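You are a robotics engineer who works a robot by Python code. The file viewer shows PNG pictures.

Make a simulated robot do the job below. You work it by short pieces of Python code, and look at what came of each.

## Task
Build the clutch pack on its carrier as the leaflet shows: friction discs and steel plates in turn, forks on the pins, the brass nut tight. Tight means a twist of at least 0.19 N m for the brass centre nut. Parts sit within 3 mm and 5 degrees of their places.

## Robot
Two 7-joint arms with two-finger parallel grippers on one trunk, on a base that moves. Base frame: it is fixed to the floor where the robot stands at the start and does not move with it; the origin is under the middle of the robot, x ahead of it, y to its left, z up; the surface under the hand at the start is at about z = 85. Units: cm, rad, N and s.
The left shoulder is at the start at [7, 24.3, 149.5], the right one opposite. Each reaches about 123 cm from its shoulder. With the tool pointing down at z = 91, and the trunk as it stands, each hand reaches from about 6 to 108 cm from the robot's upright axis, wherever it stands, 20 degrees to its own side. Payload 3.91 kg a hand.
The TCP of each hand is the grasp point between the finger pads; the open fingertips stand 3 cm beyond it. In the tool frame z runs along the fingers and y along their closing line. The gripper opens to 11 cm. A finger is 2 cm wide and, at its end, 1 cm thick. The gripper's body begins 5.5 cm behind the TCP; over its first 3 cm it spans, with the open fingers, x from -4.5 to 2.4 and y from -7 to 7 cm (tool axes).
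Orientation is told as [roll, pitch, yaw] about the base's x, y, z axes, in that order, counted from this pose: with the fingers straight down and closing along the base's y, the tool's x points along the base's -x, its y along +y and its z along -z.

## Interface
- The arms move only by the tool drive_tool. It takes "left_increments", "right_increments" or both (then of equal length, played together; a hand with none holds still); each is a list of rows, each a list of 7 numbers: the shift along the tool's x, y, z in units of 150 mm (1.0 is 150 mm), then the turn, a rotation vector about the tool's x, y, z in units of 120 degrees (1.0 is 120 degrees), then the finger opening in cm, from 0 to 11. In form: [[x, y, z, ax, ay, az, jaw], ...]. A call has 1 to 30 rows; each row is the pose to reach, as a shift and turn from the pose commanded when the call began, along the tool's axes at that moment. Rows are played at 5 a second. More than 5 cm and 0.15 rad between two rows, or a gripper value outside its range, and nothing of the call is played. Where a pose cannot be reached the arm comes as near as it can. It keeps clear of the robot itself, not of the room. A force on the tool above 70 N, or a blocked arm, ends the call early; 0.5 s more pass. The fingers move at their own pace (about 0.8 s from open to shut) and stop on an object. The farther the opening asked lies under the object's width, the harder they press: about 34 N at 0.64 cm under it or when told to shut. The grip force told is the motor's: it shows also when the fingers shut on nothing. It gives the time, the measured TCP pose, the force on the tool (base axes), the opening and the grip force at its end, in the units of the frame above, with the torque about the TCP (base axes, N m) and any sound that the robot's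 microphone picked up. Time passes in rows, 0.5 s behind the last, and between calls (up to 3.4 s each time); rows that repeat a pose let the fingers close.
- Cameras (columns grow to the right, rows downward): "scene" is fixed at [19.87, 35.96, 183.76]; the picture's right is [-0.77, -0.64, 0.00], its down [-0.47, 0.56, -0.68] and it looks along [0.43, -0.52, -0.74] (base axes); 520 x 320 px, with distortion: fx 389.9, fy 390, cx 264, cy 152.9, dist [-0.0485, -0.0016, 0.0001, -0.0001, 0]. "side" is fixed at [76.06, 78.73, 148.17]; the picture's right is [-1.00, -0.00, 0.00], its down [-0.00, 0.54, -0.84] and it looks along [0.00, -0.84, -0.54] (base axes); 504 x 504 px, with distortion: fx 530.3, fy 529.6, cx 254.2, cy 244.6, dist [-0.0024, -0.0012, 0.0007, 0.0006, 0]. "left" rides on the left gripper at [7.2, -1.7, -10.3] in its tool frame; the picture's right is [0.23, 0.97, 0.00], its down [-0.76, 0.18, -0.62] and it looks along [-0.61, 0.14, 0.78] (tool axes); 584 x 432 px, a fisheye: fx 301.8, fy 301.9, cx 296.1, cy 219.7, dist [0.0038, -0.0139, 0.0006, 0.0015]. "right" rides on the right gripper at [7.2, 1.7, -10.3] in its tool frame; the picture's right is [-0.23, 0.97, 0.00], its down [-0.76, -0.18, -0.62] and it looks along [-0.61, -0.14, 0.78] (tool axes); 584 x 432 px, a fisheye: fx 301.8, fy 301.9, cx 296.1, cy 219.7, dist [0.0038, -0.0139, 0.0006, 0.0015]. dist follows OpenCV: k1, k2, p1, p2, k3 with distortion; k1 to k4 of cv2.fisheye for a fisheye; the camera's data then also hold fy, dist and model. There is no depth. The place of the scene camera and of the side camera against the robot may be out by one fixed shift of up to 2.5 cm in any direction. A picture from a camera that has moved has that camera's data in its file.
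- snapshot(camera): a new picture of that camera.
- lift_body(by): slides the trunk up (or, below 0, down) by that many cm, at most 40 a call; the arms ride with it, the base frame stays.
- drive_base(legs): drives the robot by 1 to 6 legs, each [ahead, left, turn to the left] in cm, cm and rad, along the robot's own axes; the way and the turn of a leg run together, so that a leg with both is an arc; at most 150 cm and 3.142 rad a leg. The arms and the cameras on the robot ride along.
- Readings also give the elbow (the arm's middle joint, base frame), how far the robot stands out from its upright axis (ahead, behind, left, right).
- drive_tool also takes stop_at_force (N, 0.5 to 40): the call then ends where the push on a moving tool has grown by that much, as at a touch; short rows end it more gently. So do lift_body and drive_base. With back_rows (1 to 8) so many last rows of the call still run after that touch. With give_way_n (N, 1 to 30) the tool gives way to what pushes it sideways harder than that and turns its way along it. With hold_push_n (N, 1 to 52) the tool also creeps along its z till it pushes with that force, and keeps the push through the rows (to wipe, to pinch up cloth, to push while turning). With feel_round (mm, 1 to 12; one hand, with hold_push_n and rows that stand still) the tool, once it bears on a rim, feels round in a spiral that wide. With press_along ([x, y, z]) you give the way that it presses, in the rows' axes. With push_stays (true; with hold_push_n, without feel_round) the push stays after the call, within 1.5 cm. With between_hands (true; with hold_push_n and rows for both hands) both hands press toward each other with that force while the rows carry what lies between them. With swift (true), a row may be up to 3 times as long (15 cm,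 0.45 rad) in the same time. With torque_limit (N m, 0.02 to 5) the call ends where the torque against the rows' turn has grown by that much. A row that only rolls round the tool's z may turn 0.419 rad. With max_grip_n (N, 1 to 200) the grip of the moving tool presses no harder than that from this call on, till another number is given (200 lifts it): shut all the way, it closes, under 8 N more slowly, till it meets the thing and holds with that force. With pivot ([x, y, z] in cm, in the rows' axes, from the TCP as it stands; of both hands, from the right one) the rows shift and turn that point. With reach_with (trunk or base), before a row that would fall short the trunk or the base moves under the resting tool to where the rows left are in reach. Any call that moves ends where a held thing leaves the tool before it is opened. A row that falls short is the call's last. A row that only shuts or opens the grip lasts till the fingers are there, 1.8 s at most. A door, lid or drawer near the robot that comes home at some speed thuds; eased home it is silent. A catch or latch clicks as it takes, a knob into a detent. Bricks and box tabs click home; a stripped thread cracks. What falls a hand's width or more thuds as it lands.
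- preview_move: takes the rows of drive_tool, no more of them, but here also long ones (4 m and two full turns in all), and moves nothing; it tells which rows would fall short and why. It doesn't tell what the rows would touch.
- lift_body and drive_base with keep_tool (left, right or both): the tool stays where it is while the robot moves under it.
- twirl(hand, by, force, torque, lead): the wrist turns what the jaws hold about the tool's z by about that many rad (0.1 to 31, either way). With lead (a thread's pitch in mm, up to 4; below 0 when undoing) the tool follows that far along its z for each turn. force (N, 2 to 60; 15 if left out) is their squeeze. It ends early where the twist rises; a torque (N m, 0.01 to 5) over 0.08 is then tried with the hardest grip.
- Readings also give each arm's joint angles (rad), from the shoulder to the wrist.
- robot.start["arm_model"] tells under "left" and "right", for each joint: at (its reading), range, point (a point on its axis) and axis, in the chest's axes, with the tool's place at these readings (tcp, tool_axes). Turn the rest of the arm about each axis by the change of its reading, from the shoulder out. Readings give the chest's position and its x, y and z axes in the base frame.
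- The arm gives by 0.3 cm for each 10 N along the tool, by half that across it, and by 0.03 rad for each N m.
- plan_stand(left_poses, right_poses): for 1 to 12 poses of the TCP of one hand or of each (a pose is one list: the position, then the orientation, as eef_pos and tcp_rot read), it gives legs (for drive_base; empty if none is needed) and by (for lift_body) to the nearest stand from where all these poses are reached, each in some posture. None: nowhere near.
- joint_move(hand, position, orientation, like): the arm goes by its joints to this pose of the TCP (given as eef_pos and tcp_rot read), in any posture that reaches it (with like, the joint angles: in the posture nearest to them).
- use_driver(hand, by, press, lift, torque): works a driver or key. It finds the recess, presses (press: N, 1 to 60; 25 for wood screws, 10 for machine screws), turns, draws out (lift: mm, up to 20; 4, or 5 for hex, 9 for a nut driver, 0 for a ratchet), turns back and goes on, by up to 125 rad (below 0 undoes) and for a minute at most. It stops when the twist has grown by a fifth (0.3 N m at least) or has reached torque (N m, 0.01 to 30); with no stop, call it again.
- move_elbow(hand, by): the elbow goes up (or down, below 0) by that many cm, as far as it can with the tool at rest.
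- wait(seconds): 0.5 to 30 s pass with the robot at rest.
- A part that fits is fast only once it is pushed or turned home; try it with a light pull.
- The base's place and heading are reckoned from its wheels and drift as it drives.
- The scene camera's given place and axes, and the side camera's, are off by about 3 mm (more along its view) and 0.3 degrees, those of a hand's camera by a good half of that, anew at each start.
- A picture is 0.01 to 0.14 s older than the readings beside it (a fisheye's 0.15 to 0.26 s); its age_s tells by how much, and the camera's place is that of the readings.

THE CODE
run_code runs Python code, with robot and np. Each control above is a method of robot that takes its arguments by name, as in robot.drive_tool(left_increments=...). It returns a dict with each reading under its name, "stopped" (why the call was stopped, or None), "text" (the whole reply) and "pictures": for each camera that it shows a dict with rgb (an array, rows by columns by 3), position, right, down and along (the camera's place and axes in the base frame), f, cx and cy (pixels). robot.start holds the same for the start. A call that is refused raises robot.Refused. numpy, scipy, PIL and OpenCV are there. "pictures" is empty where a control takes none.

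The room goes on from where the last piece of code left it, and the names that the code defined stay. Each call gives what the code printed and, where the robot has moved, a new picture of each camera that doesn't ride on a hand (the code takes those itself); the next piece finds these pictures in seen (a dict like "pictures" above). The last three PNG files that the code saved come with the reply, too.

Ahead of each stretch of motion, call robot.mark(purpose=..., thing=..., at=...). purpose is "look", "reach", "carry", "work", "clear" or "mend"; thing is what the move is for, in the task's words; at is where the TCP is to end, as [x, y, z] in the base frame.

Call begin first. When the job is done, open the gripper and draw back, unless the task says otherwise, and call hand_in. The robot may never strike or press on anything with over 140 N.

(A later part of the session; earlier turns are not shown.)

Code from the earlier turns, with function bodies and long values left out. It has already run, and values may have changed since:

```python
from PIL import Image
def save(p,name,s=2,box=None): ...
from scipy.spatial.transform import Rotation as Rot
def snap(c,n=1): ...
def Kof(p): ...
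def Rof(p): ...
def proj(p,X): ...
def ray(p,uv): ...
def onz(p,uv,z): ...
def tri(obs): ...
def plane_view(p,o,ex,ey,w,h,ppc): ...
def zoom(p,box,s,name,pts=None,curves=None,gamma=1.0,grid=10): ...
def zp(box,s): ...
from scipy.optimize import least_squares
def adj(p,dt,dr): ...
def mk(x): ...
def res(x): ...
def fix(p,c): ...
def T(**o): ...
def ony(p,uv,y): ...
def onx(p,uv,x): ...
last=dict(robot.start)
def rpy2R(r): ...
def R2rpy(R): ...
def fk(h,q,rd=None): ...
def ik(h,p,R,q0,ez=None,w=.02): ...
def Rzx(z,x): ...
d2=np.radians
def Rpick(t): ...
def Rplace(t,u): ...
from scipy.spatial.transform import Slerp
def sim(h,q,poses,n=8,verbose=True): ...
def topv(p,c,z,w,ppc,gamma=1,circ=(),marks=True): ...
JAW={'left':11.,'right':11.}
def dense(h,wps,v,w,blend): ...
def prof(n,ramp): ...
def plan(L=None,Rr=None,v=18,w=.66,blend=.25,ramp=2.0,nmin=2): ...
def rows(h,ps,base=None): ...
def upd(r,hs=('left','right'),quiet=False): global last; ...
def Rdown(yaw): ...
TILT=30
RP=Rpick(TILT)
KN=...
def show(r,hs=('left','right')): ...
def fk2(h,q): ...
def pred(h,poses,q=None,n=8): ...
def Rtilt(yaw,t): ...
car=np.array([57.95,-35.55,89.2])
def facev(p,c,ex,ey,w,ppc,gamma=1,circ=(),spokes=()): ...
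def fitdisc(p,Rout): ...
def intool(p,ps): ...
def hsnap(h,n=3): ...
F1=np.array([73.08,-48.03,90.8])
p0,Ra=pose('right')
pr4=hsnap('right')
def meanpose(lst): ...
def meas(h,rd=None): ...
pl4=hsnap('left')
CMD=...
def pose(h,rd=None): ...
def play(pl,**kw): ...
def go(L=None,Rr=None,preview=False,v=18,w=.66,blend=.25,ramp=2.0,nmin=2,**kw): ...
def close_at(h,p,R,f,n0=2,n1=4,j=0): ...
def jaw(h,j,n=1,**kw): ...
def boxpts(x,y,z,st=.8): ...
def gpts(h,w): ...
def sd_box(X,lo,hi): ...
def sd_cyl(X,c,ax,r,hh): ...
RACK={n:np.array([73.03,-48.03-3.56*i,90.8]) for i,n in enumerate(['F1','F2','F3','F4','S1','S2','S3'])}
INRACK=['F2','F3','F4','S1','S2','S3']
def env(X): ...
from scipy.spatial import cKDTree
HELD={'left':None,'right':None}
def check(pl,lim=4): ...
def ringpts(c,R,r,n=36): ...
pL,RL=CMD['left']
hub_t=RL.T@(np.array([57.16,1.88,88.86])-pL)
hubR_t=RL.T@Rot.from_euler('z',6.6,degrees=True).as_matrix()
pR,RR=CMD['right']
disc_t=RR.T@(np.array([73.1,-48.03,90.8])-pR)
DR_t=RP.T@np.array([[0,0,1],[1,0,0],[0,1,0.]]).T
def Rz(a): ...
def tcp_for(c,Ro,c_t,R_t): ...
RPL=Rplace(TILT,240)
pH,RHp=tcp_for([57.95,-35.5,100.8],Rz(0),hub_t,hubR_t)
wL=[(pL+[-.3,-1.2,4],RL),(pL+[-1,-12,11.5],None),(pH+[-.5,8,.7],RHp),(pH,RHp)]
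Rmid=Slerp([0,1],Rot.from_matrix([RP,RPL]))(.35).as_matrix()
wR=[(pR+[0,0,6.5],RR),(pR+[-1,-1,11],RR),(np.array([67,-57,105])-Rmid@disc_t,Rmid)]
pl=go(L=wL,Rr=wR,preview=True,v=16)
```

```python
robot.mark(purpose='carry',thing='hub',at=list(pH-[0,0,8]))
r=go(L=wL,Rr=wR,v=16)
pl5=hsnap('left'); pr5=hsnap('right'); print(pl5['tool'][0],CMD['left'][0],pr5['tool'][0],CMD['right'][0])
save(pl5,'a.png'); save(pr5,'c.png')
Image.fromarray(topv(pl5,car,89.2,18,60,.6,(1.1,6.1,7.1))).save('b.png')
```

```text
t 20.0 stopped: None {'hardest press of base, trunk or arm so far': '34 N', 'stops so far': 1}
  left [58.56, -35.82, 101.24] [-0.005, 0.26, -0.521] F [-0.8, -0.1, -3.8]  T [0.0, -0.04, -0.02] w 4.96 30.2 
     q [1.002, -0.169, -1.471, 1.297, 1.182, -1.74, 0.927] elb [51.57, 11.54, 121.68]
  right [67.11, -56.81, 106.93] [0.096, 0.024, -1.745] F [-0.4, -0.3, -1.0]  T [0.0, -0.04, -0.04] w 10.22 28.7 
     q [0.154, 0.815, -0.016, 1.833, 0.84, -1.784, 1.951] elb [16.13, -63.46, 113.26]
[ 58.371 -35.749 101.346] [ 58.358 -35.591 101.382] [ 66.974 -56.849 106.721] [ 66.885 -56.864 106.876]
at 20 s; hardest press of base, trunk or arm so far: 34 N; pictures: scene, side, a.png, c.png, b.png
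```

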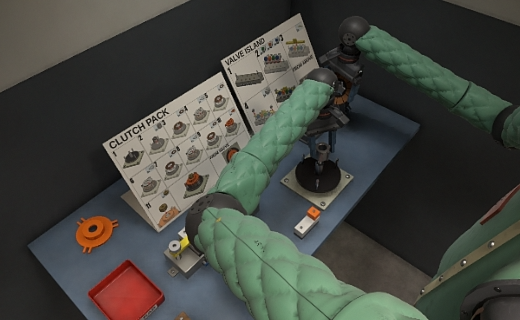

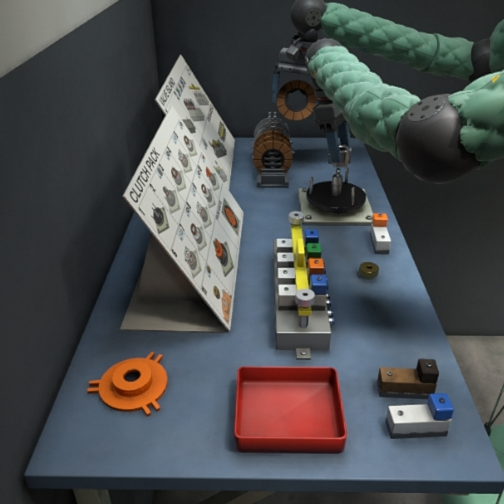

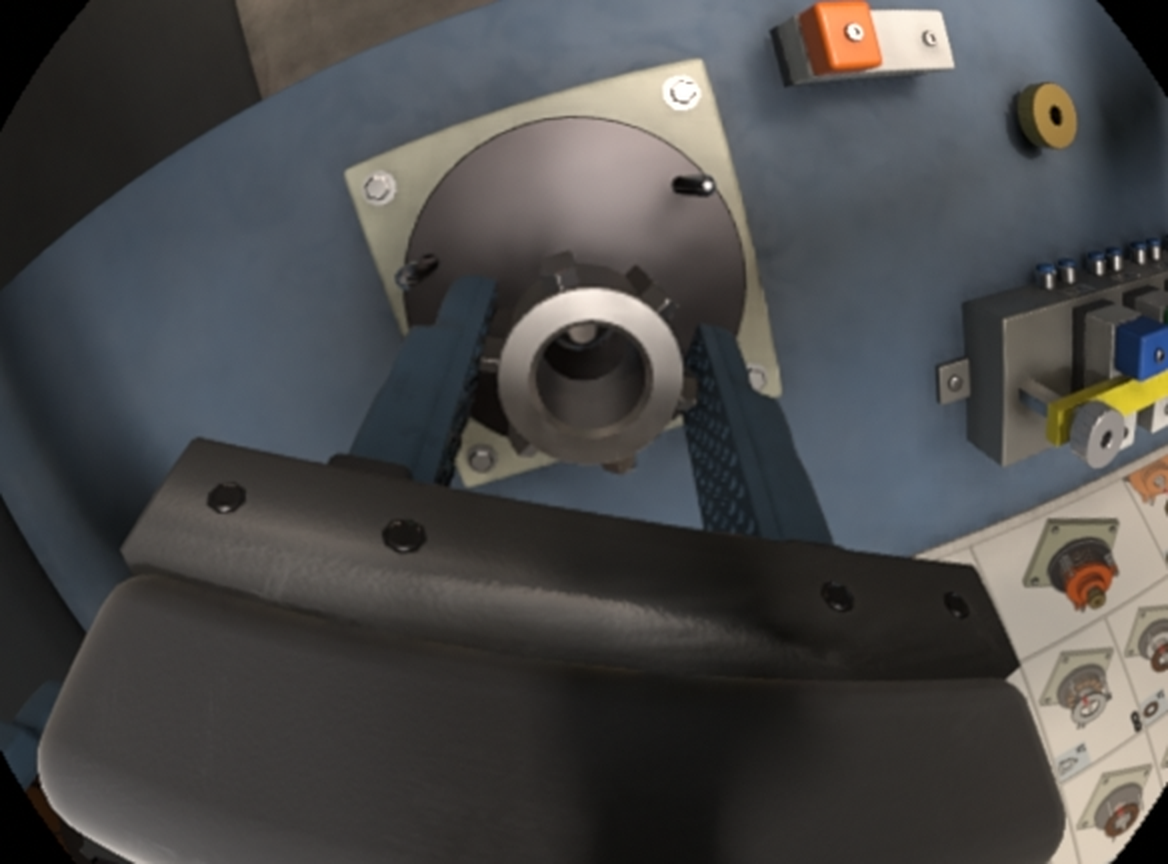

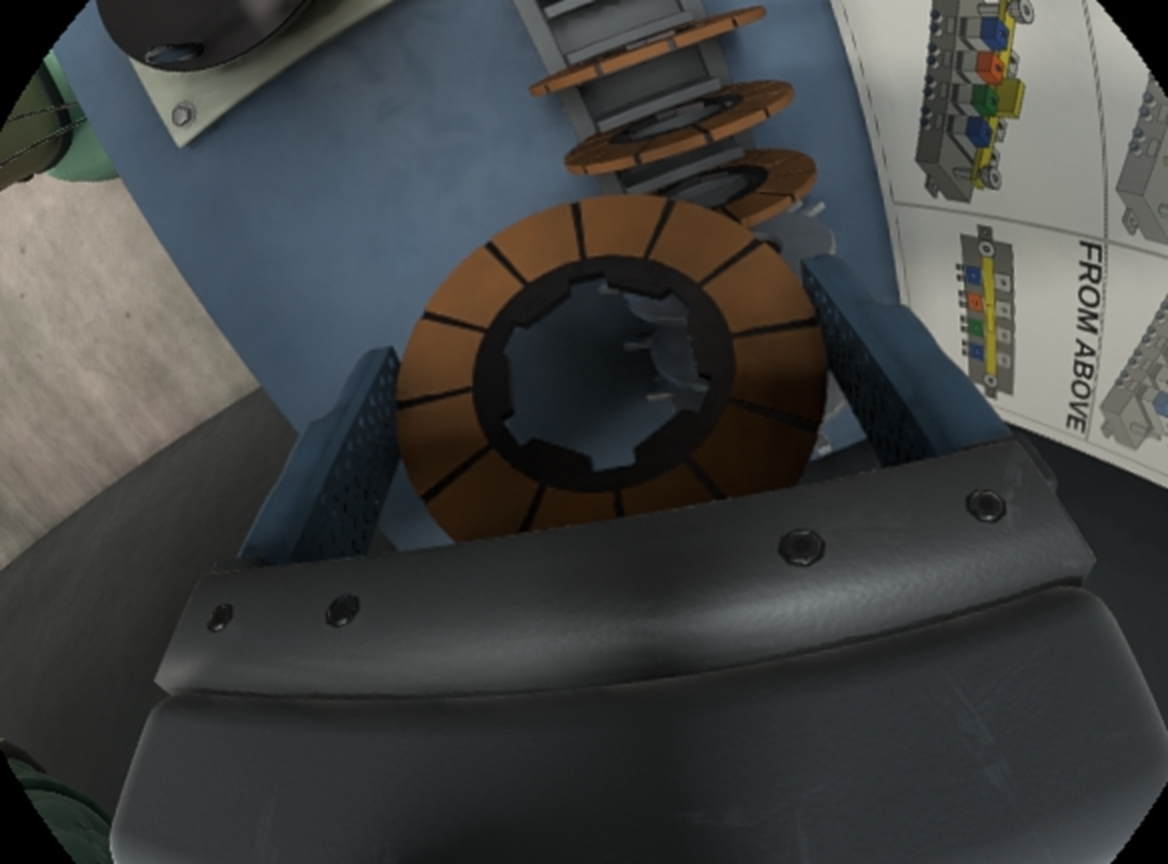

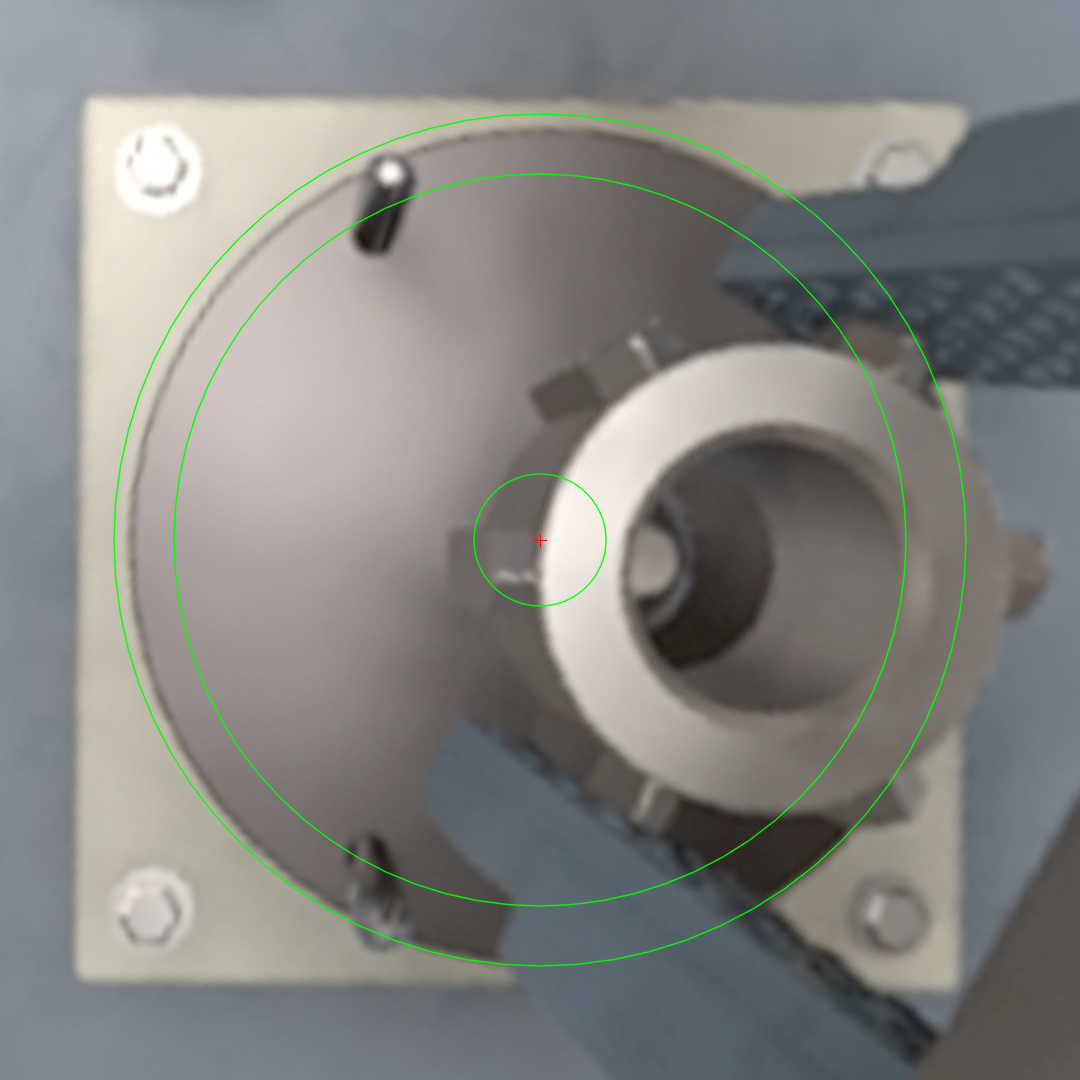

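```python
from scipy.ndimage import map_coordinates, gaussian_filter
def edges(p,X,N,span=.25,sign=0,chan=None,n=41):
    img=p['rgb'].astype(float); g=np.sqrt(img.mean(2)) if chan is None else chan(img)
    g=gaussian_filter(g,.5); s=np.linspace(-span,span,n)
    UV=proj(p,X[:,None,:]+s[None,:,None]*N[:,None,:])
    v=map_coordinates(g,[UV[...,1],UV[...,0]],order=3,mode='nearest'); d=np.gradient(v,axis=1)
    d=np.abs(d) if sign==0 else d*sign
    i=d[:,1:-1].argmax(1)+1; k=np.arange(len(X)); return UV[k,i],d[k,i]
def onplane(p,uv,c,n):
    d=ray(p,uv); o=np.array(p['position']); return o+d*(((c-o)@n)/(d@n))[:,None]
def fitcirc(p,c,R,r,angs,span=.25,sign=0,chan=None,it=2):
    c=np.array(c,float); R=np.array(R,float); a=d2(np.array(angs,float)); N=np.c_[np.cos(a),np.sin(a),0*a]@R.T
    for _ in range(it):
        uv,w=edges(p,c+r*N,N,span,sign,chan); Y=(onplane(p,uv,c,R[:,2])-c)@R
        s=least_squares(lambda x:np.hypot(Y[:,0]-x[0],Y[:,1]-x[1])-x[2],[0,0,r],loss='cauchy',f_scale=.02)
        c=c+R[:,:2]@s.x[:2]; r=s.x[2]; span=max(.12,span*.6)
    return c,r,np.median(abs(s.fun))
def rescale(p,c,r,rt): o=np.array(p['position']); return o+(c-o)*rt/r
I3=np.eye(3)
print(pl5['position'])
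c,r_,e=fitcirc(pl5,[58.1,-35.65,89.2],I3,6.93,np.arange(60,262,3),span=.12); print('rim',c,r_,e,rescale(pl5,c,r_,7.0))
c,r_,e=fitcirc(pl5,[57.95,-35.6,100.7],I3,2.05,np.arange(80,260,4),sign=-1); print('hub',c,r_,e)
c,r_,e=fitcirc(pl4,[57.2,1.9,88.7],I3,2.05,np.arange(80,260,4),sign=-1); print('hub on table',c,r_,e,pl4['tool'][0])
def tv2uv(p,c,z,w,ppc,x,y): return proj(p,[c[0]-w/2+x/ppc,c[1]+w/2-y/ppc,z])
for nm,xy,z in (('stud',(641,562),95.5),('pin1t',(392,173),93.4),('pin2t',(381,918),93.4),('pin1b',(374,235),89),('pin2b',(370,853),89),('b',(157,167),86.4),('b',(151,911),86.4),('b',(889,915),86.4),('b',(897,172),86.4)):
    print(nm,onz(pl5,tv2uv(pl5,car,89.2,18,60,*xy),z))
Image.fromarray(np.hstack([topv(pl5,[58.05,-35.65],z,6,110,.6,(.5,1.15,2.05)) for z in (100.7,97.2)])).save('a.png')
zoom(fix(snap('side',4),'side'),(315,130,365,200),14,'b.png',gamma=.6)
pt,Rt=pr5['tool']; Image.fromarray(facev(pr5,pt+Rt@(disc_t+.2*DR_t[:,2]),Rt@DR_t[:,0],Rt@DR_t[:,1],12,90,.45,(2.15,2.6,3.07,5.15))).save('c.png')
```

```text
[ 53.98  -35.011 113.058]
rim [ 58.057 -35.648  89.2  ] 6.9800709963806735 0.006383440594965428 [ 58.068 -35.65   89.132]
hub [ 58.062 -35.618 100.7  ] 2.0216065211835383 0.005001113133162871
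hub on table [57.263  1.951 88.7  ] 2.0278131124629337 0.005915148267933379 [57.561  1.854 89.404]
stud [ 58.141 -35.677  95.5  ]
pin1t [ 55.219 -30.415  93.4  ]
pin2t [ 55.068 -40.646  93.4  ]
pin1b [ 55.193 -30.429  89.   ]
pin2b [ 55.126 -40.815  89.   ]
b [ 51.283 -28.667  86.4  ]
b [ 51.172 -42.522  86.4  ]
b [ 64.915 -42.597  86.4  ]
b [ 65.064 -28.76   86.4  ]
at 20 s; hardest press of base, trunk or arm so far: 34 N; pictures: a.png, b.png, c.png
```

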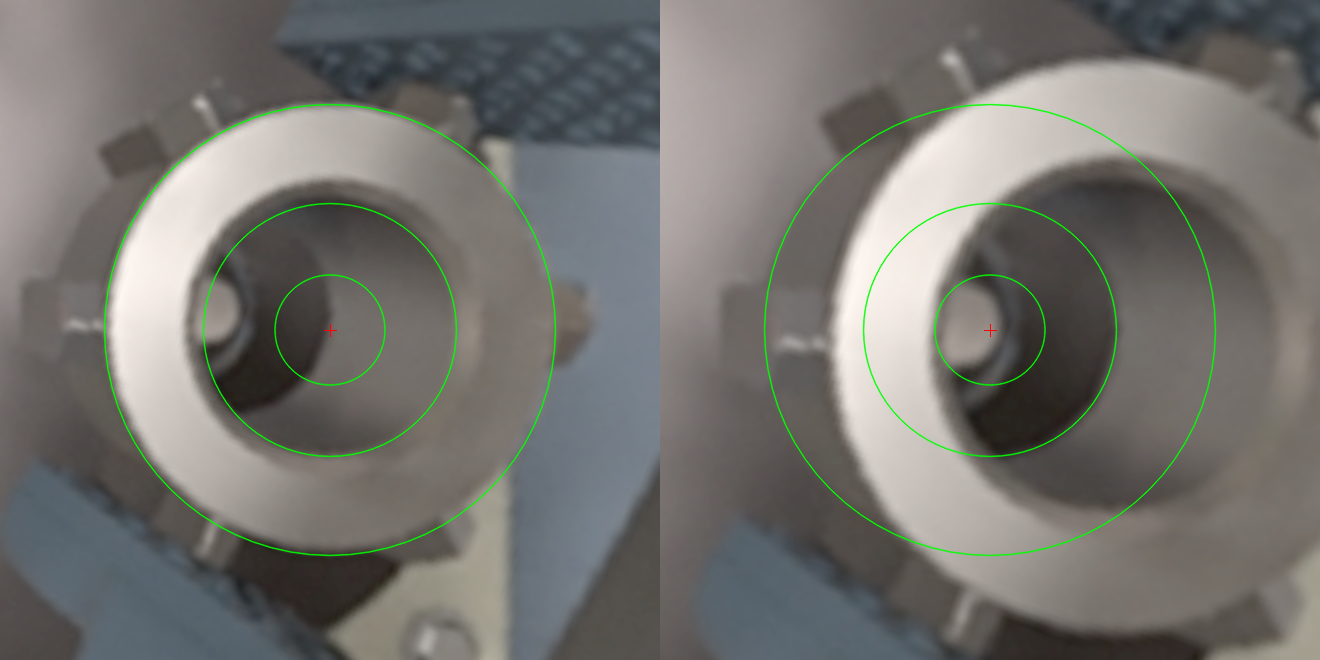

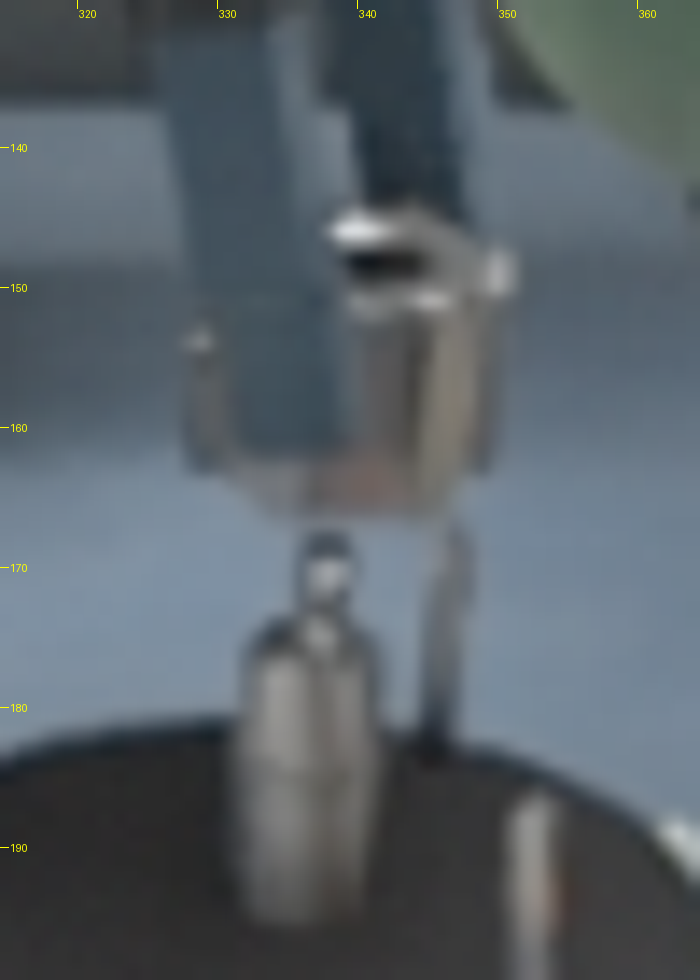

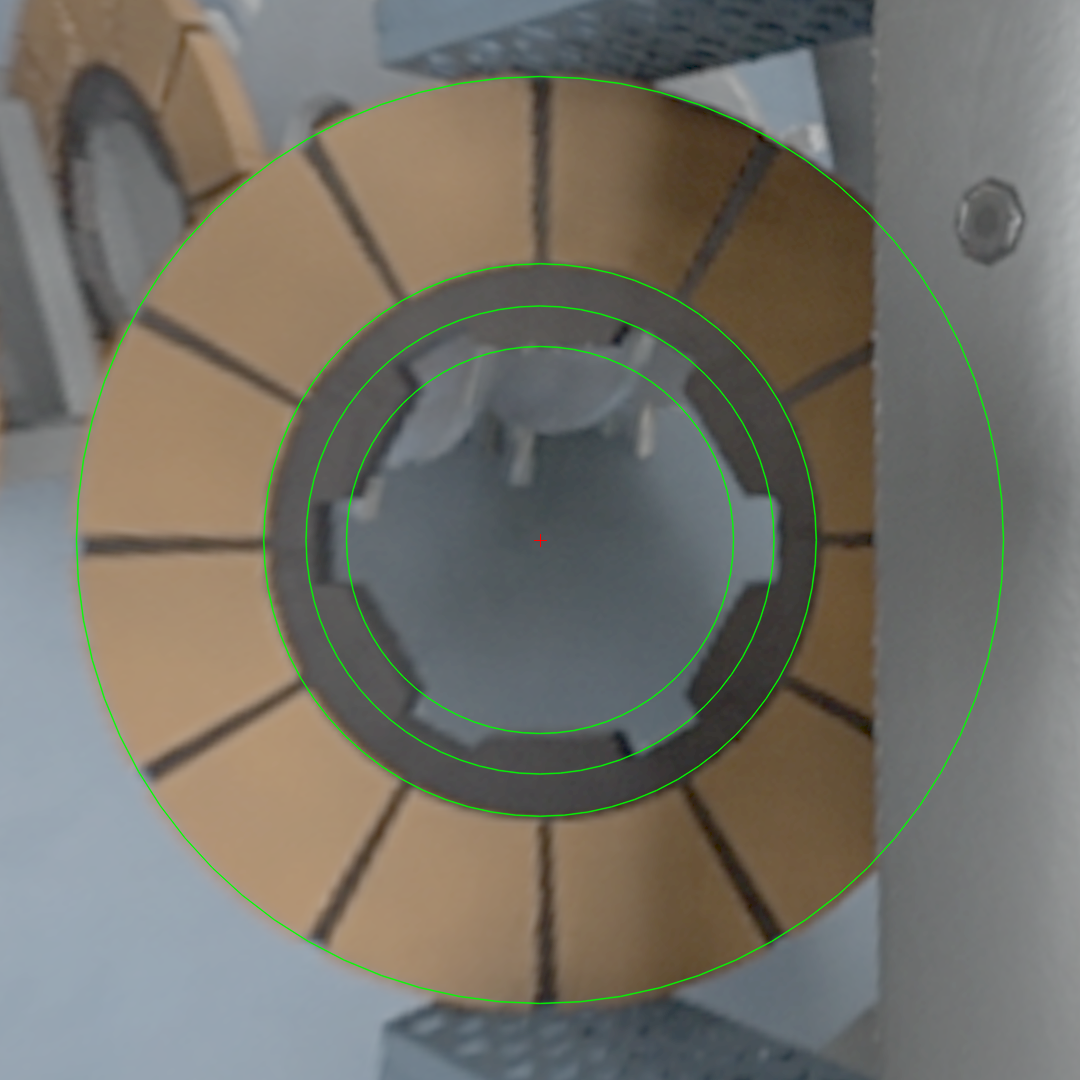

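```python
p0,Ra=CMD['left']
r=go(L=[(p0+[.03,-.04,-2],Ra),(p0+[.03,-.04,-8.4],Ra)],v=4,stop_at_force=7)
pl6=hsnap('left'); print(pl6['tool'][0],p0)
c,r_,e=fitcirc(pl6,[58.1,-35.65,89.15],I3,7,np.arange(100,250,3),span=.25); print('rim',c,r_,e,rescale(pl6,c,r_,7.0))
zt=100.7+pl6['tool'][0][2]-pl5['tool'][0][2]
c,r_,e=fitcirc(pl6,[58.05,-35.6,zt],I3,2.03,np.arange(80,260,4),sign=-1); print('hub',c,r_,e)
save(pl6,'a.png'); zoom(fix(snap('side',4),'side'),(300,150,375,220),12,'b.png',gamma=.6)
```

```text
t 22.4 stopped: stopped in row 7 (left hand): the force on the tool changed by as much as was asked; the commanded pose now lies on the row's line, as far along as the tool got {'hardest press of base, trunk or arm so far': '34 N', 'stops so far': 1, 'stopped in row 7 (left hand)': "the force on the tool changed by as much as was asked; the commanded pose now lies on the row's line, as far along as the tool got"}
  left [58.38, -35.78, 97.92] [-0.007, 0.258, -0.521] F [0.5, -0.5, -3.7]  T [-0.06, -0.02, -0.02] w 4.96 30.5 
     q [0.972, -0.171, -1.491, 1.257, 1.152, -1.703, 0.897] elb [50.51, 11.42, 120.04]
[ 58.325 -35.716  97.939] [ 58.358 -35.591 101.382]
rim [ 58.016 -35.692  89.15 ] 7.01463737812728 0.006798948645196035 [ 58.008 -35.69   89.193]
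hub [ 58.015 -35.585  97.293] 2.0218180004492905 0.0024905446064074077
at 22 s; hardest press of base, trunk or arm so far: 34 N; pictures: scene, side, a.png, b.png
```

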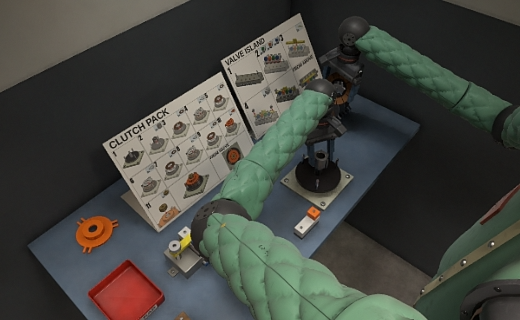

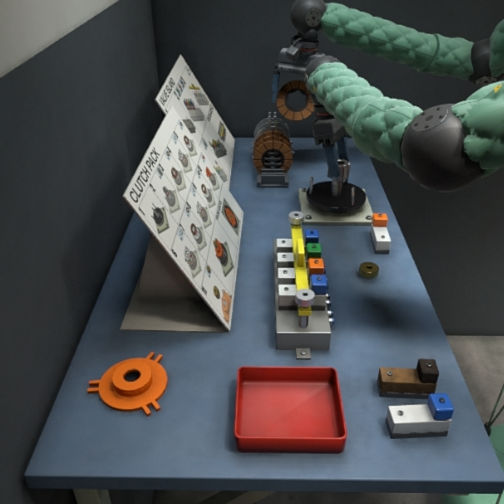

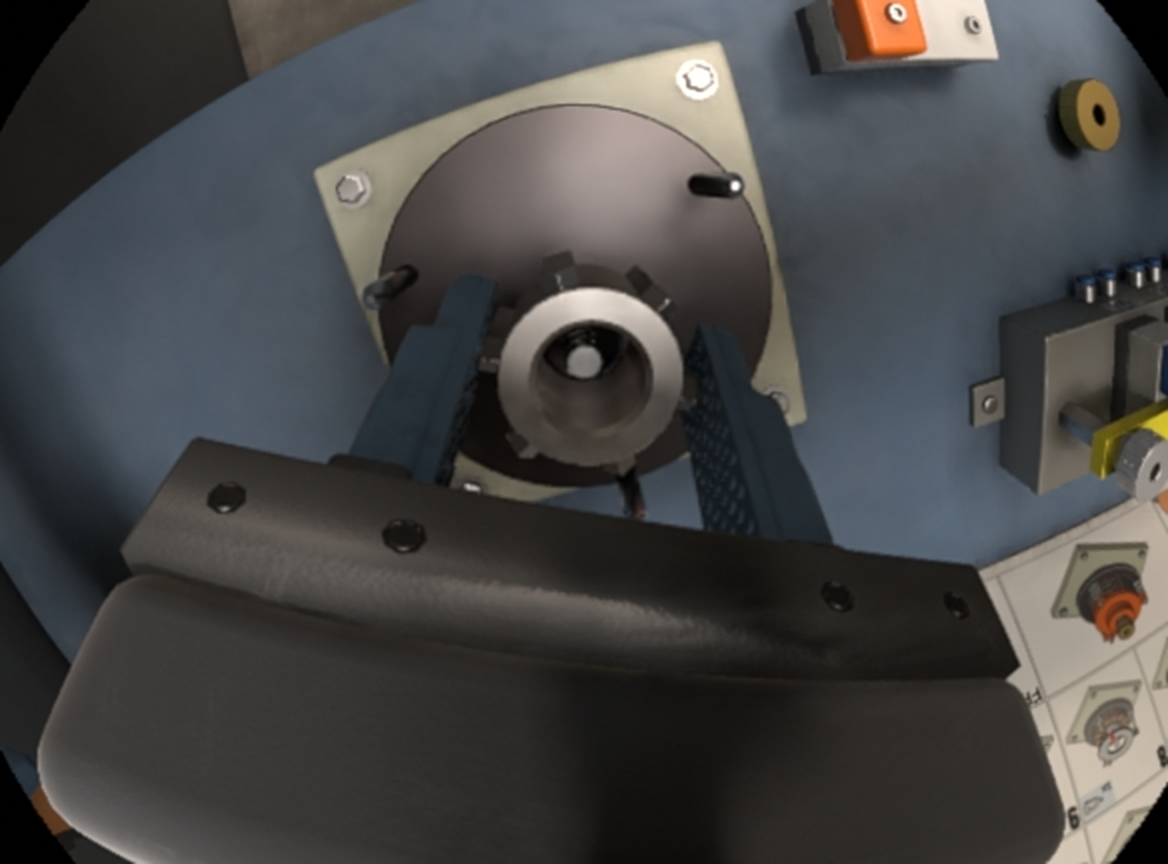

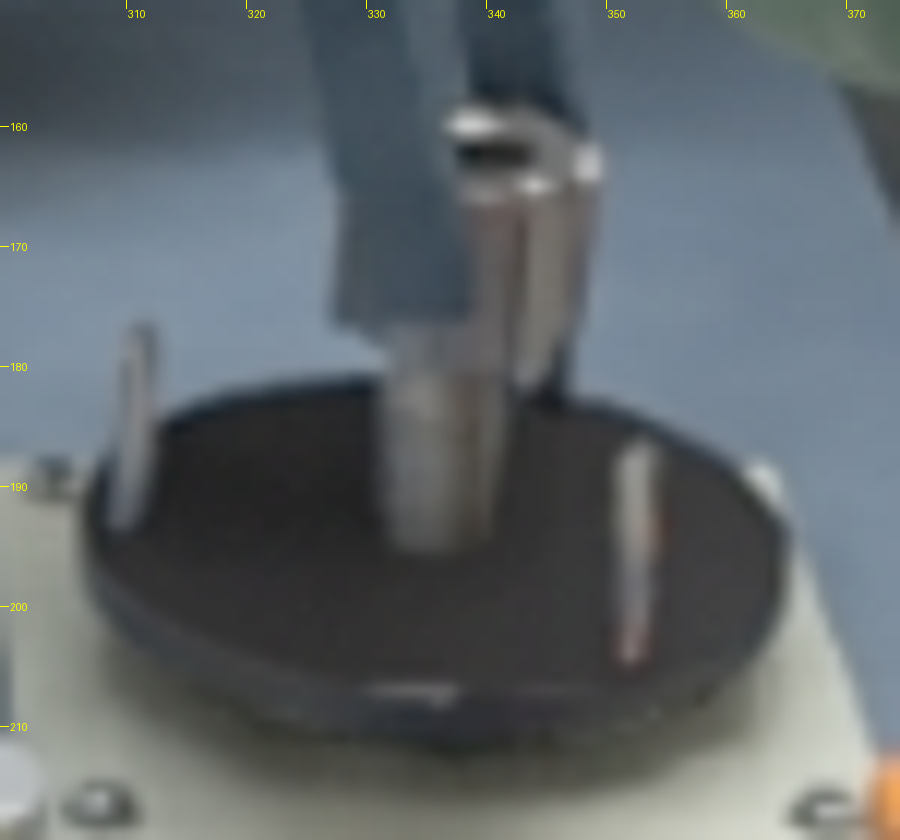

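```python
for z in (95.5,95.7,95.9): 
    c0=onz(pl6,(291.7,180.2),z); print('stud',fitcirc(pl6,c0,I3,.45,np.arange(0,360,10),span=.15,sign=-1))
Image.fromarray(np.hstack([topv(pl6,[58.01,-35.69],z,5,140,.5,(1.1,)) for z in (97.3,93.8)])).save('a.png')
```

```text
stud (array([ 58.101, -35.688,  95.5  ]), np.float64(0.4310281727551986), np.float64(0.007341004885840191))
stud (array([ 58.041, -35.678,  95.7  ]), np.float64(0.4238638146901851), np.float64(0.007087327118852571))
stud (array([ 57.983, -35.667,  95.9  ]), np.float64(0.4172384293606004), np.float64(0.007209572368242906))
at 22 s; hardest press of base, trunk or arm so far: 34 N; pictures: a.png
```

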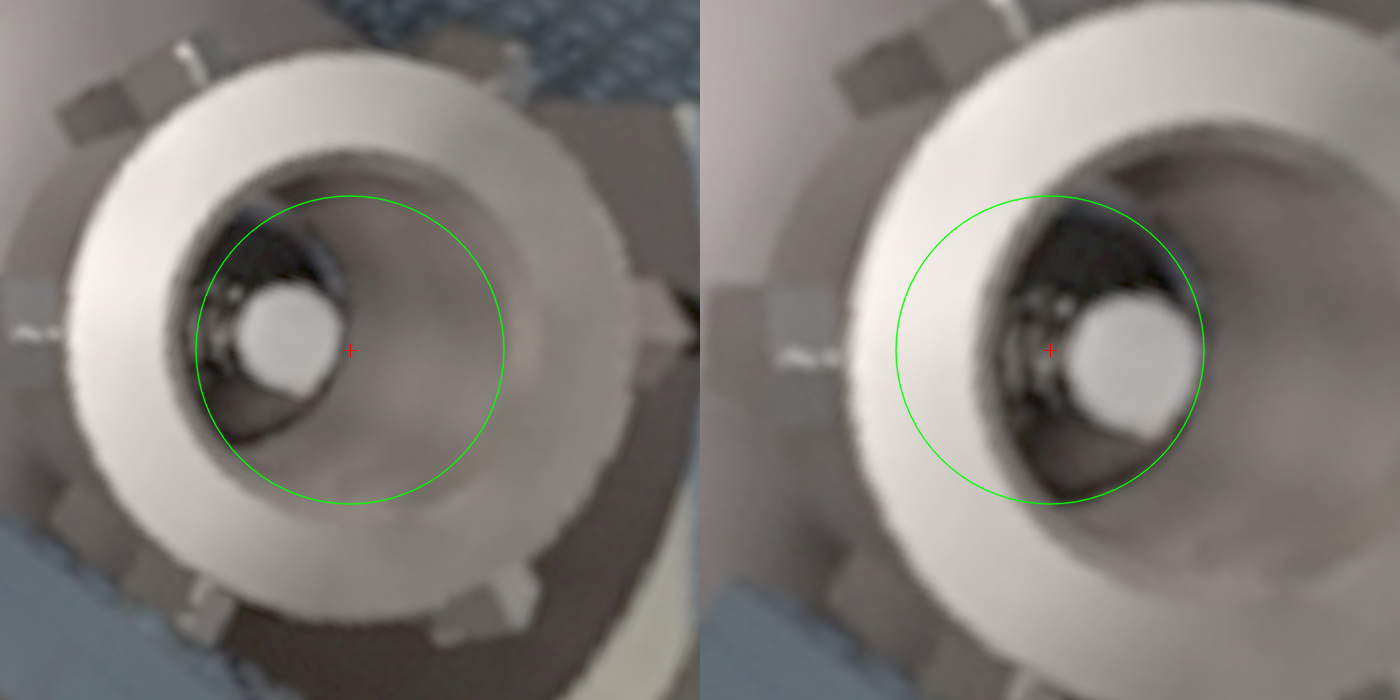

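```python
def play(pl,**kw):
    r=robot.drive_tool(**{h+'_increments':rows(h,ps) for h,ps in pl.items()},**kw)
    upd(r,list(pl))
    for h in pl:
        JAW[h]=pl[h][-1][2]
        if not r['stopped']: CMD[h]=(np.array(pl[h][-1][0]),pl[h][-1][1])
        elif "row's line" in r['stopped']:
            W=[CMD[h]]+[x[:2] for x in pl[h]]; m=meas(h)[0]; best=None
            for a,b in zip(W,W[1:]):
                d=b[0]-a[0]; s=np.clip((m-a[0])@d/max(d@d,1e-9),0,1); x=a[0]+s*d; e=np.linalg.norm(x-m)
                if best is None or e<best[0]: best=(e,x,Slerp([0,1],Rot.from_matrix([a[1],b[1]]))(s).as_matrix())
            CMD[h]=best[1:]
        else: CMD[h]=meas(h)
    return r
def show(r,hs=('left','right')):
    ex={k:v for k,v in r.items() if k not in KN and not k.startswith(('left_','right_','left joints','right joints','stopped'))}
    print('t',r['time'],'stopped:',(r['stopped'] or '')[:100],ex)
    for h in hs:
        print(' ',h,r[h+'_eef_pos'],r[h+'_tcp_rot'],'F',r[h+'_contact_force'],r.get(h+'_mean force',''),'T',r[h+'_wrist_torque'],'w',r[h+'_width'],r[h+'_grip_force'],'\n     q',r[h+'_joint angles'],'elb',r[h+'_elbow'])
def lower(h,p,R,dz,f,step=.4,n0=1,**kw):
    n=int(np.ceil(dz/step)); p=np.array(p,float)
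    return play({h:[(p,R,JAW[h])]*n0+[(p-[0,0,dz*(i+1)/n],R,JAW[h]) for i in range(n)]},stop_at_force=f,**kw)
CMD['left']=(np.array([p0[0]+.03,p0[1]-.04,97.95]),Ra)
r=lower('left',CMD['left'][0]+[.01,-.11,0],Ra,5.1,9,step=.5,n0=2)
pl7=hsnap('left'); print(pl7['tool'][0])
c,r_,e=fitcirc(pl7,[58.05,-35.65,89.15],I3,7,np.arange(100,250,3),span=.25); print('rim',c,r_,e,rescale(pl7,c,r_,7.0))
zt=100.7+pl7['tool'][0][2]-pl5['tool'][0][2]
c,r_,e=fitcirc(pl7,[58.05,-35.6,zt],I3,2.03,np.arange(80,260,4),sign=-1); print('hub',c,r_,e)
save(pl7,'a.png'); zoom(fix(snap('side',4),'side'),(300,150,375,220),12,'b.png',gamma=.6)
```

```text
t 25.6 stopped: stopped in row 13 (left hand): the force on the tool changed by as much as was asked; the commanded  {'hardest press of base, trunk or arm so far': '34 N', 'stops so far': 1}
  left [58.35, -35.83, 93.44] [-0.003, 0.26, -0.521] F [4.1, -0.7, -4.0]  T [0.0, -0.05, -0.04] w 4.96 30.2 
     q [0.934, -0.185, -1.511, 1.189, 1.115, -1.658, 0.859] elb [49.36, 10.69, 118.65]
[ 58.461 -35.818  93.479]
rim [ 58.159 -35.657  89.15 ] 6.956052151599763 0.00633196935316116 [ 58.185 -35.66   89.049]
hub [ 58.17  -35.689  92.833] 2.0368491127106316 0.007054343788155393
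at 26 s; hardest press of base, trunk or arm so far: 34 N; pictures: scene, side, a.png, b.png
```

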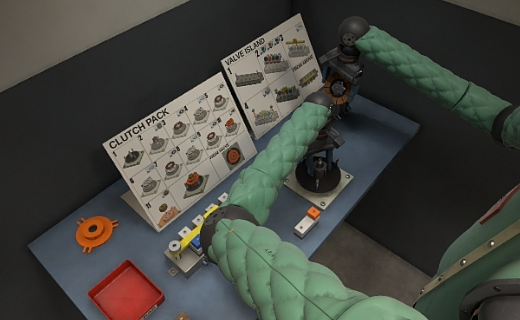

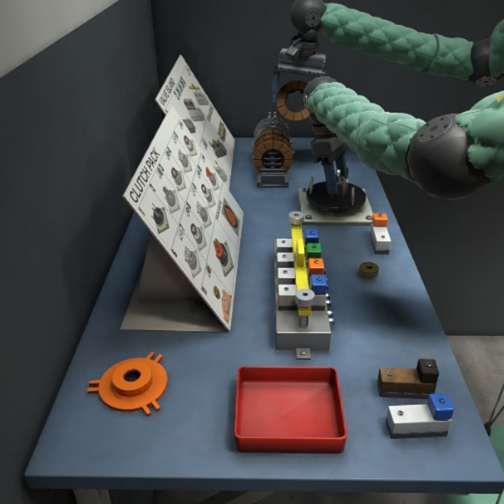

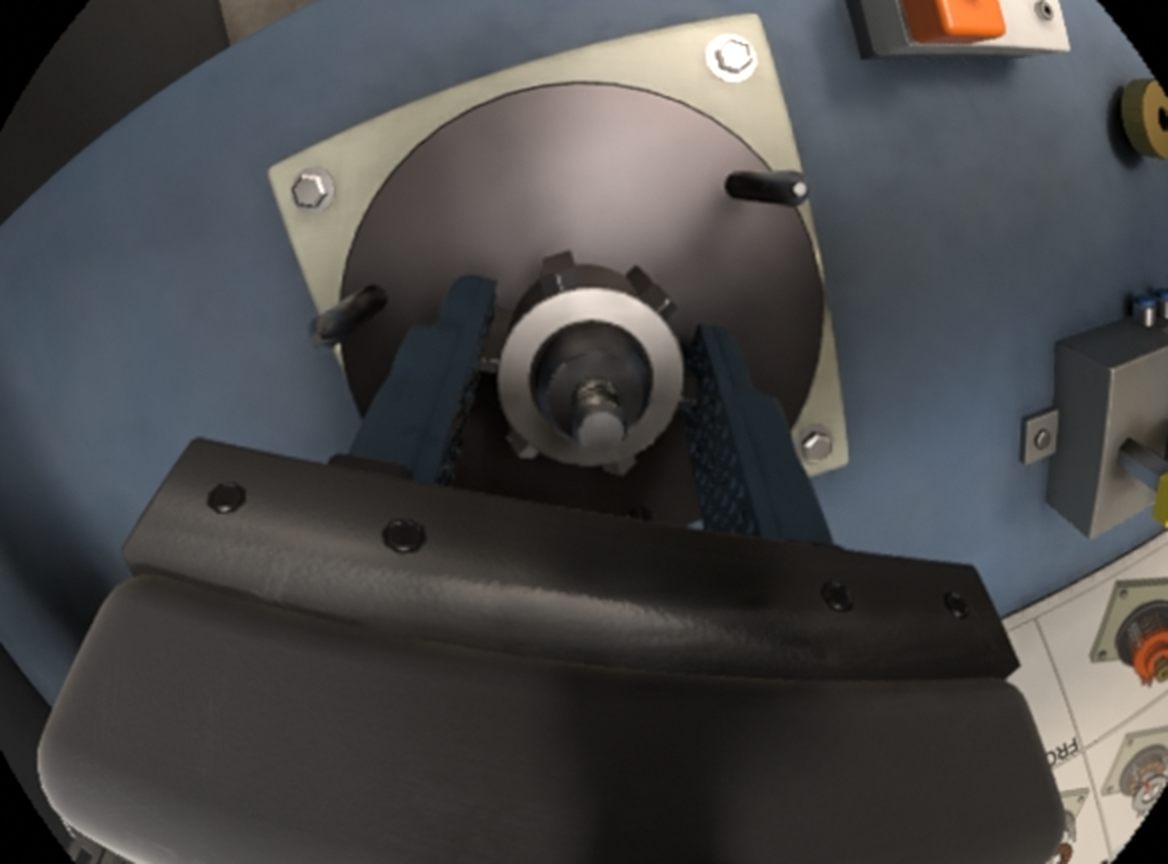

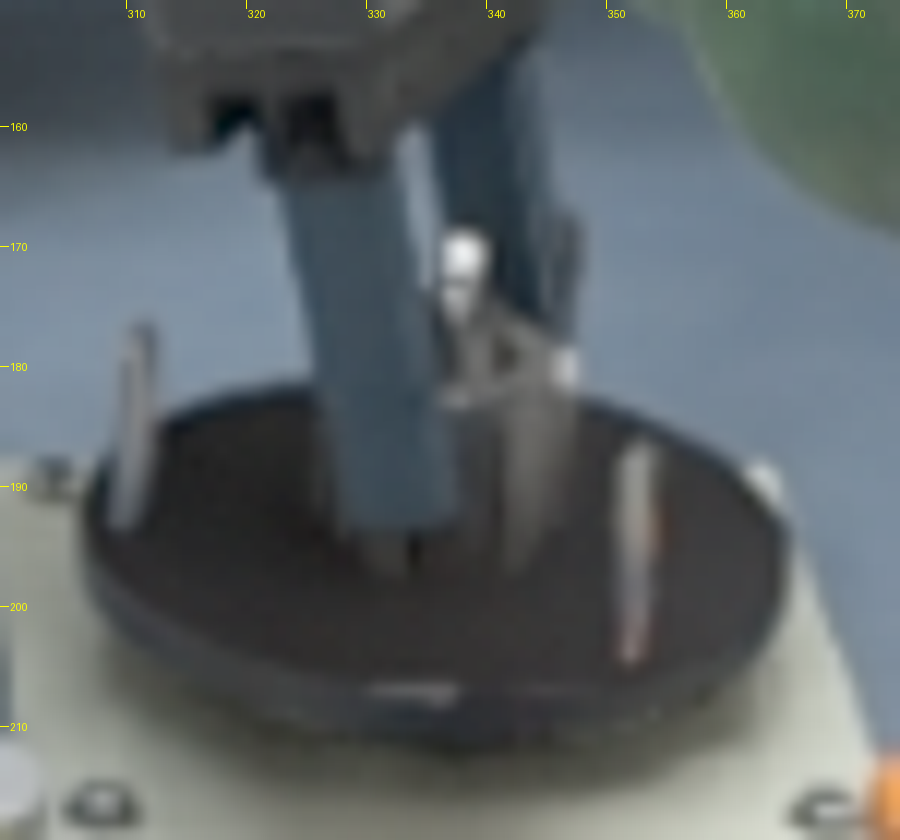

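```python
p0,Ra=CMD['left']; p1=p0+[.06,0,-.2]
r=play({'left':[(p1,Ra,0)]*2+[(p1,Ra,6.2)]*2})
pl8=hsnap('left'); print(pl8['tool'][0])
c,r_,e=fitcirc(pl8,[58.05,-35.65,89.15],I3,7,np.arange(100,250,3),span=.25); cL=rescale(pl8,c,r_,7.0); print('rim',c,r_,e,cL)
c,r_,e=fitcirc(pl8,cL+[0,0,3.5],I3,2.03,np.arange(80,260,4),sign=-1); print('hub',c,r_,e,rescale(pl8,c,r_,2.025)-cL)
Image.fromarray(np.hstack([topv(pl8,cL,cL[2]+z,14,55,.45,(2.025,2.5,6)) for z in (0,3.2)])).save('a.png')
```

```text
t 26.8 stopped:  {'hardest press of base, trunk or arm so far': '34 N', 'stops so far': 1}
  left [58.34, -35.9, 93.32] [-0.003, 0.262, -0.521] F [0.1, 0.0, 0.1] [0.34, 0.5, -0.3] T [-0.02, 0.0, -0.01] w 6.15 0.1 
     q [0.932, -0.188, -1.511, 1.183, 1.115, -1.658, 0.857] elb [49.34, 10.39, 118.12]
[ 58.237 -35.803  93.48 ]
rim [ 58.06  -35.554  89.15 ] 6.975819528624041 0.0066558464860082545 [ 58.075 -35.556  89.094]
hub [ 58.159 -35.596  92.594] 2.0844260034121005 0.0066316850279593 [-0.04  -0.026  3.859]
at 27 s; hardest press of base, trunk or arm so far: 34 N; pictures: scene, side, a.png
```

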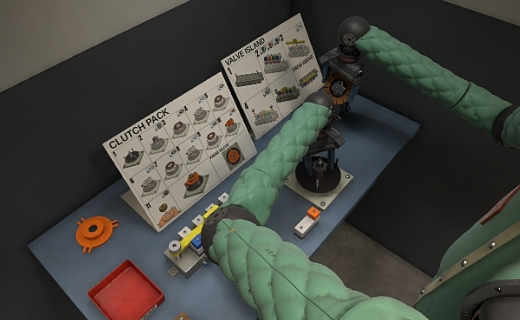

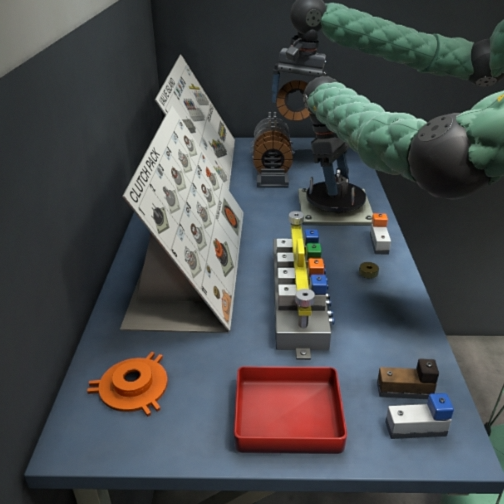

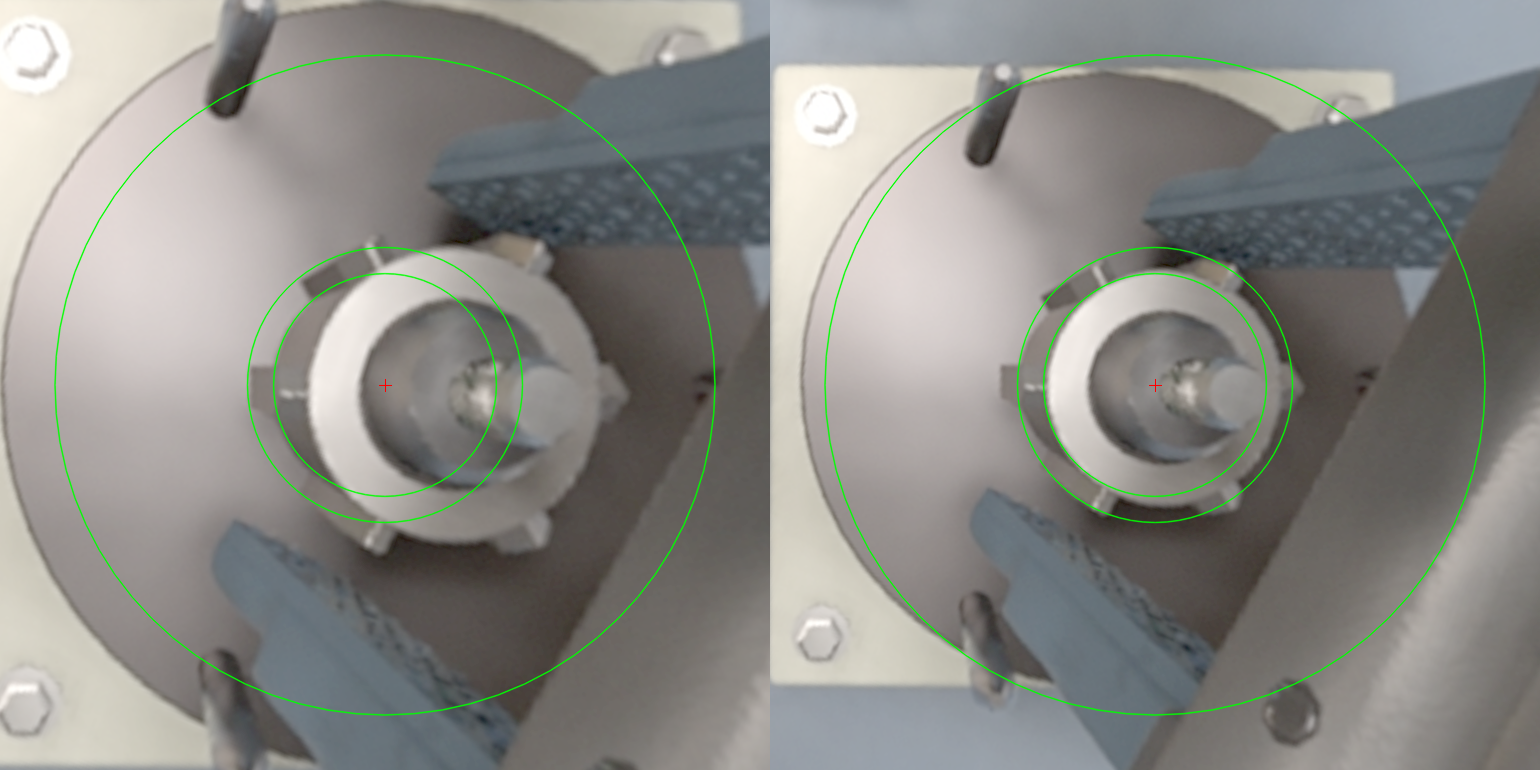

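```python
def toolcam(p): 
    q=intool(p,p['tool']); return q
brown=lambda img:(img[...,0]-img[...,2])/(img.sum(2)+12)
def fitfric(p,c,R,vis=lambda a:True,Ro=5.15):
    c=np.array(c,float); R=np.array(R); g=gaussian_filter(np.sqrt(p['rgb'].astype(float)[...,0]),.6); ri=3.07
    for span in (.5,.2,.12):
        E=[]
        a=d2(np.array([x for x in np.arange(0,360,3.) if 6<=x%30<=24])); N=np.c_[np.cos(a),np.sin(a),0*a]@R.T
        uv,w=edges(p,c+ri*N,N,min(span,.35),1,lambda im:np.sqrt(im[...,0])-.7*np.sqrt(im[...,2])); E.append(uv)
        GU=[];GA=[]
        for k in range(12):
            an=d2(30*k); d=R@[np.cos(an),np.sin(an),0]; t=R@[-np.sin(an),np.cos(an),0]
            for rr in np.arange(3.3,4.95,.2):
                if not vis(rr*np.cos(an)): continue
                s=np.linspace(-span-.1,span+.1,61); UV=proj(p,c+rr*d+s[:,None]*t); v=map_coordinates(g,[UV[:,1],UV[:,0]],order=3,mode='nearest')
                wv=np.maximum((v.max()+v.min())/2-v,0); GU.append((UV*wv[:,None]).sum(0)/wv.sum()); GA.append(an)
        GU=np.array(GU);GA=np.array(GA)
        a=d2(np.array([x for x in list(np.arange(52,76,2.))+list(np.arange(104,257,3.))+list(np.arange(285,309,2.)) if 5<=x%30<=25])); N=np.c_[np.cos(a),np.sin(a),0*a]@R.T
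        uvo,w=edges(p,c+Ro*N,N,span,-1,lambda im:np.sqrt(im[...,0])-np.sqrt(im[...,2]))
        def f(x):
            Rn=R@Rot.from_rotvec(x[3:6]).as_matrix(); cn=c+x[:3]; loc=lambda uv:(onplane(p,uv,cn,Rn[:,2])-cn)@Rn
            Y=loc(E[0]);G=loc(GU);O=loc(uvo)
            return np.r_[np.hypot(Y[:,0],Y[:,1])-ri,-G[:,0]*np.sin(GA)+G[:,1]*np.cos(GA),.5*(np.hypot(O[:,0],O[:,1])-x[6])]
        s=least_squares(f,np.r_[np.zeros(6),Ro],loss='cauchy',f_scale=.03); c=c+s.x[:3]; R=R@Rot.from_rotvec(s.x[3:6]).as_matrix()
    return c,R,s.x[6],np.median(abs(s.fun))
c,R,ro,e=fitfric(toolcam(pr5),disc_t+.2*DR_t[:,2],DR_t,vis=lambda x:x<3.45)
print(c,disc_t+.2*DR_t[:,2],np.degrees(Rot.from_matrix(DR_t.T@R).as_rotvec()),ro,e)
face_t,FR_t=c,R
carR=np.array([58.1,-35.65,89.0])
pT,RT=tcp_for(carR+[0,0,6.0],Rz(240),face_t,FR_t)
pL,RL=CMD['left']; HELD['left']=None
wL=[(pL+[0,0,8],RL),([62,-25,108],RL),([66,-10,112],Rtilt(-25,5),8)]
pR,RR=CMD['right']
wR=[(pT+[1,-4,6],RT),(pT+[0,0,3.5],RT),(pT,RT)]
pl=go(L=wL,Rr=wR,preview=True,v=16); check(pl)
```

```text
[-0.02  -0.068  1.763] [ 0.016 -0.049  1.778] [-0.158 -0.105  0.49 ] 5.199454026806138 0.00927851454452533
14 every row is in reach
{('left', 'fing', 'carrier'): (1.65, 0), ('left', 'fing', 'pins'): (1.33, 0), ('left', 'body', 'carrier'): (3.73, 0), ('LR',): (3.02, 2, 'arm', 'cam'), ('right', 'fing', 'carrier'): (3.35, 10), ('right', 'fing', 'pins'): (1.84, 13), ('right', 'held', 'carrier'): (3.68, 11), ('right', 'held', 'pins'): (1.41, 13), ('right', 'body', 'pins'): (3.24, 13)}
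left elbow y range 10.3 37.3 end [ 53.267  37.35  124.735] qmin [ 0.938 -0.186 -1.505  1.19   1.124 -1.841  0.858] qmax [ 1.06   0.316 -1.313  1.784  1.233 -1.671  0.946]
right elbow y range -63.6 -38.8 end [  0.208 -38.792  97.521] qmin [-0.197  0.245  0.002  1.839  0.861 -1.784  1.937] qmax [ 0.142  0.806  0.376  1.98   1.314 -1.435  2.04 ]
at 27 s; hardest press of base, trunk or arm so far: 34 N; pictures: scene, side
```

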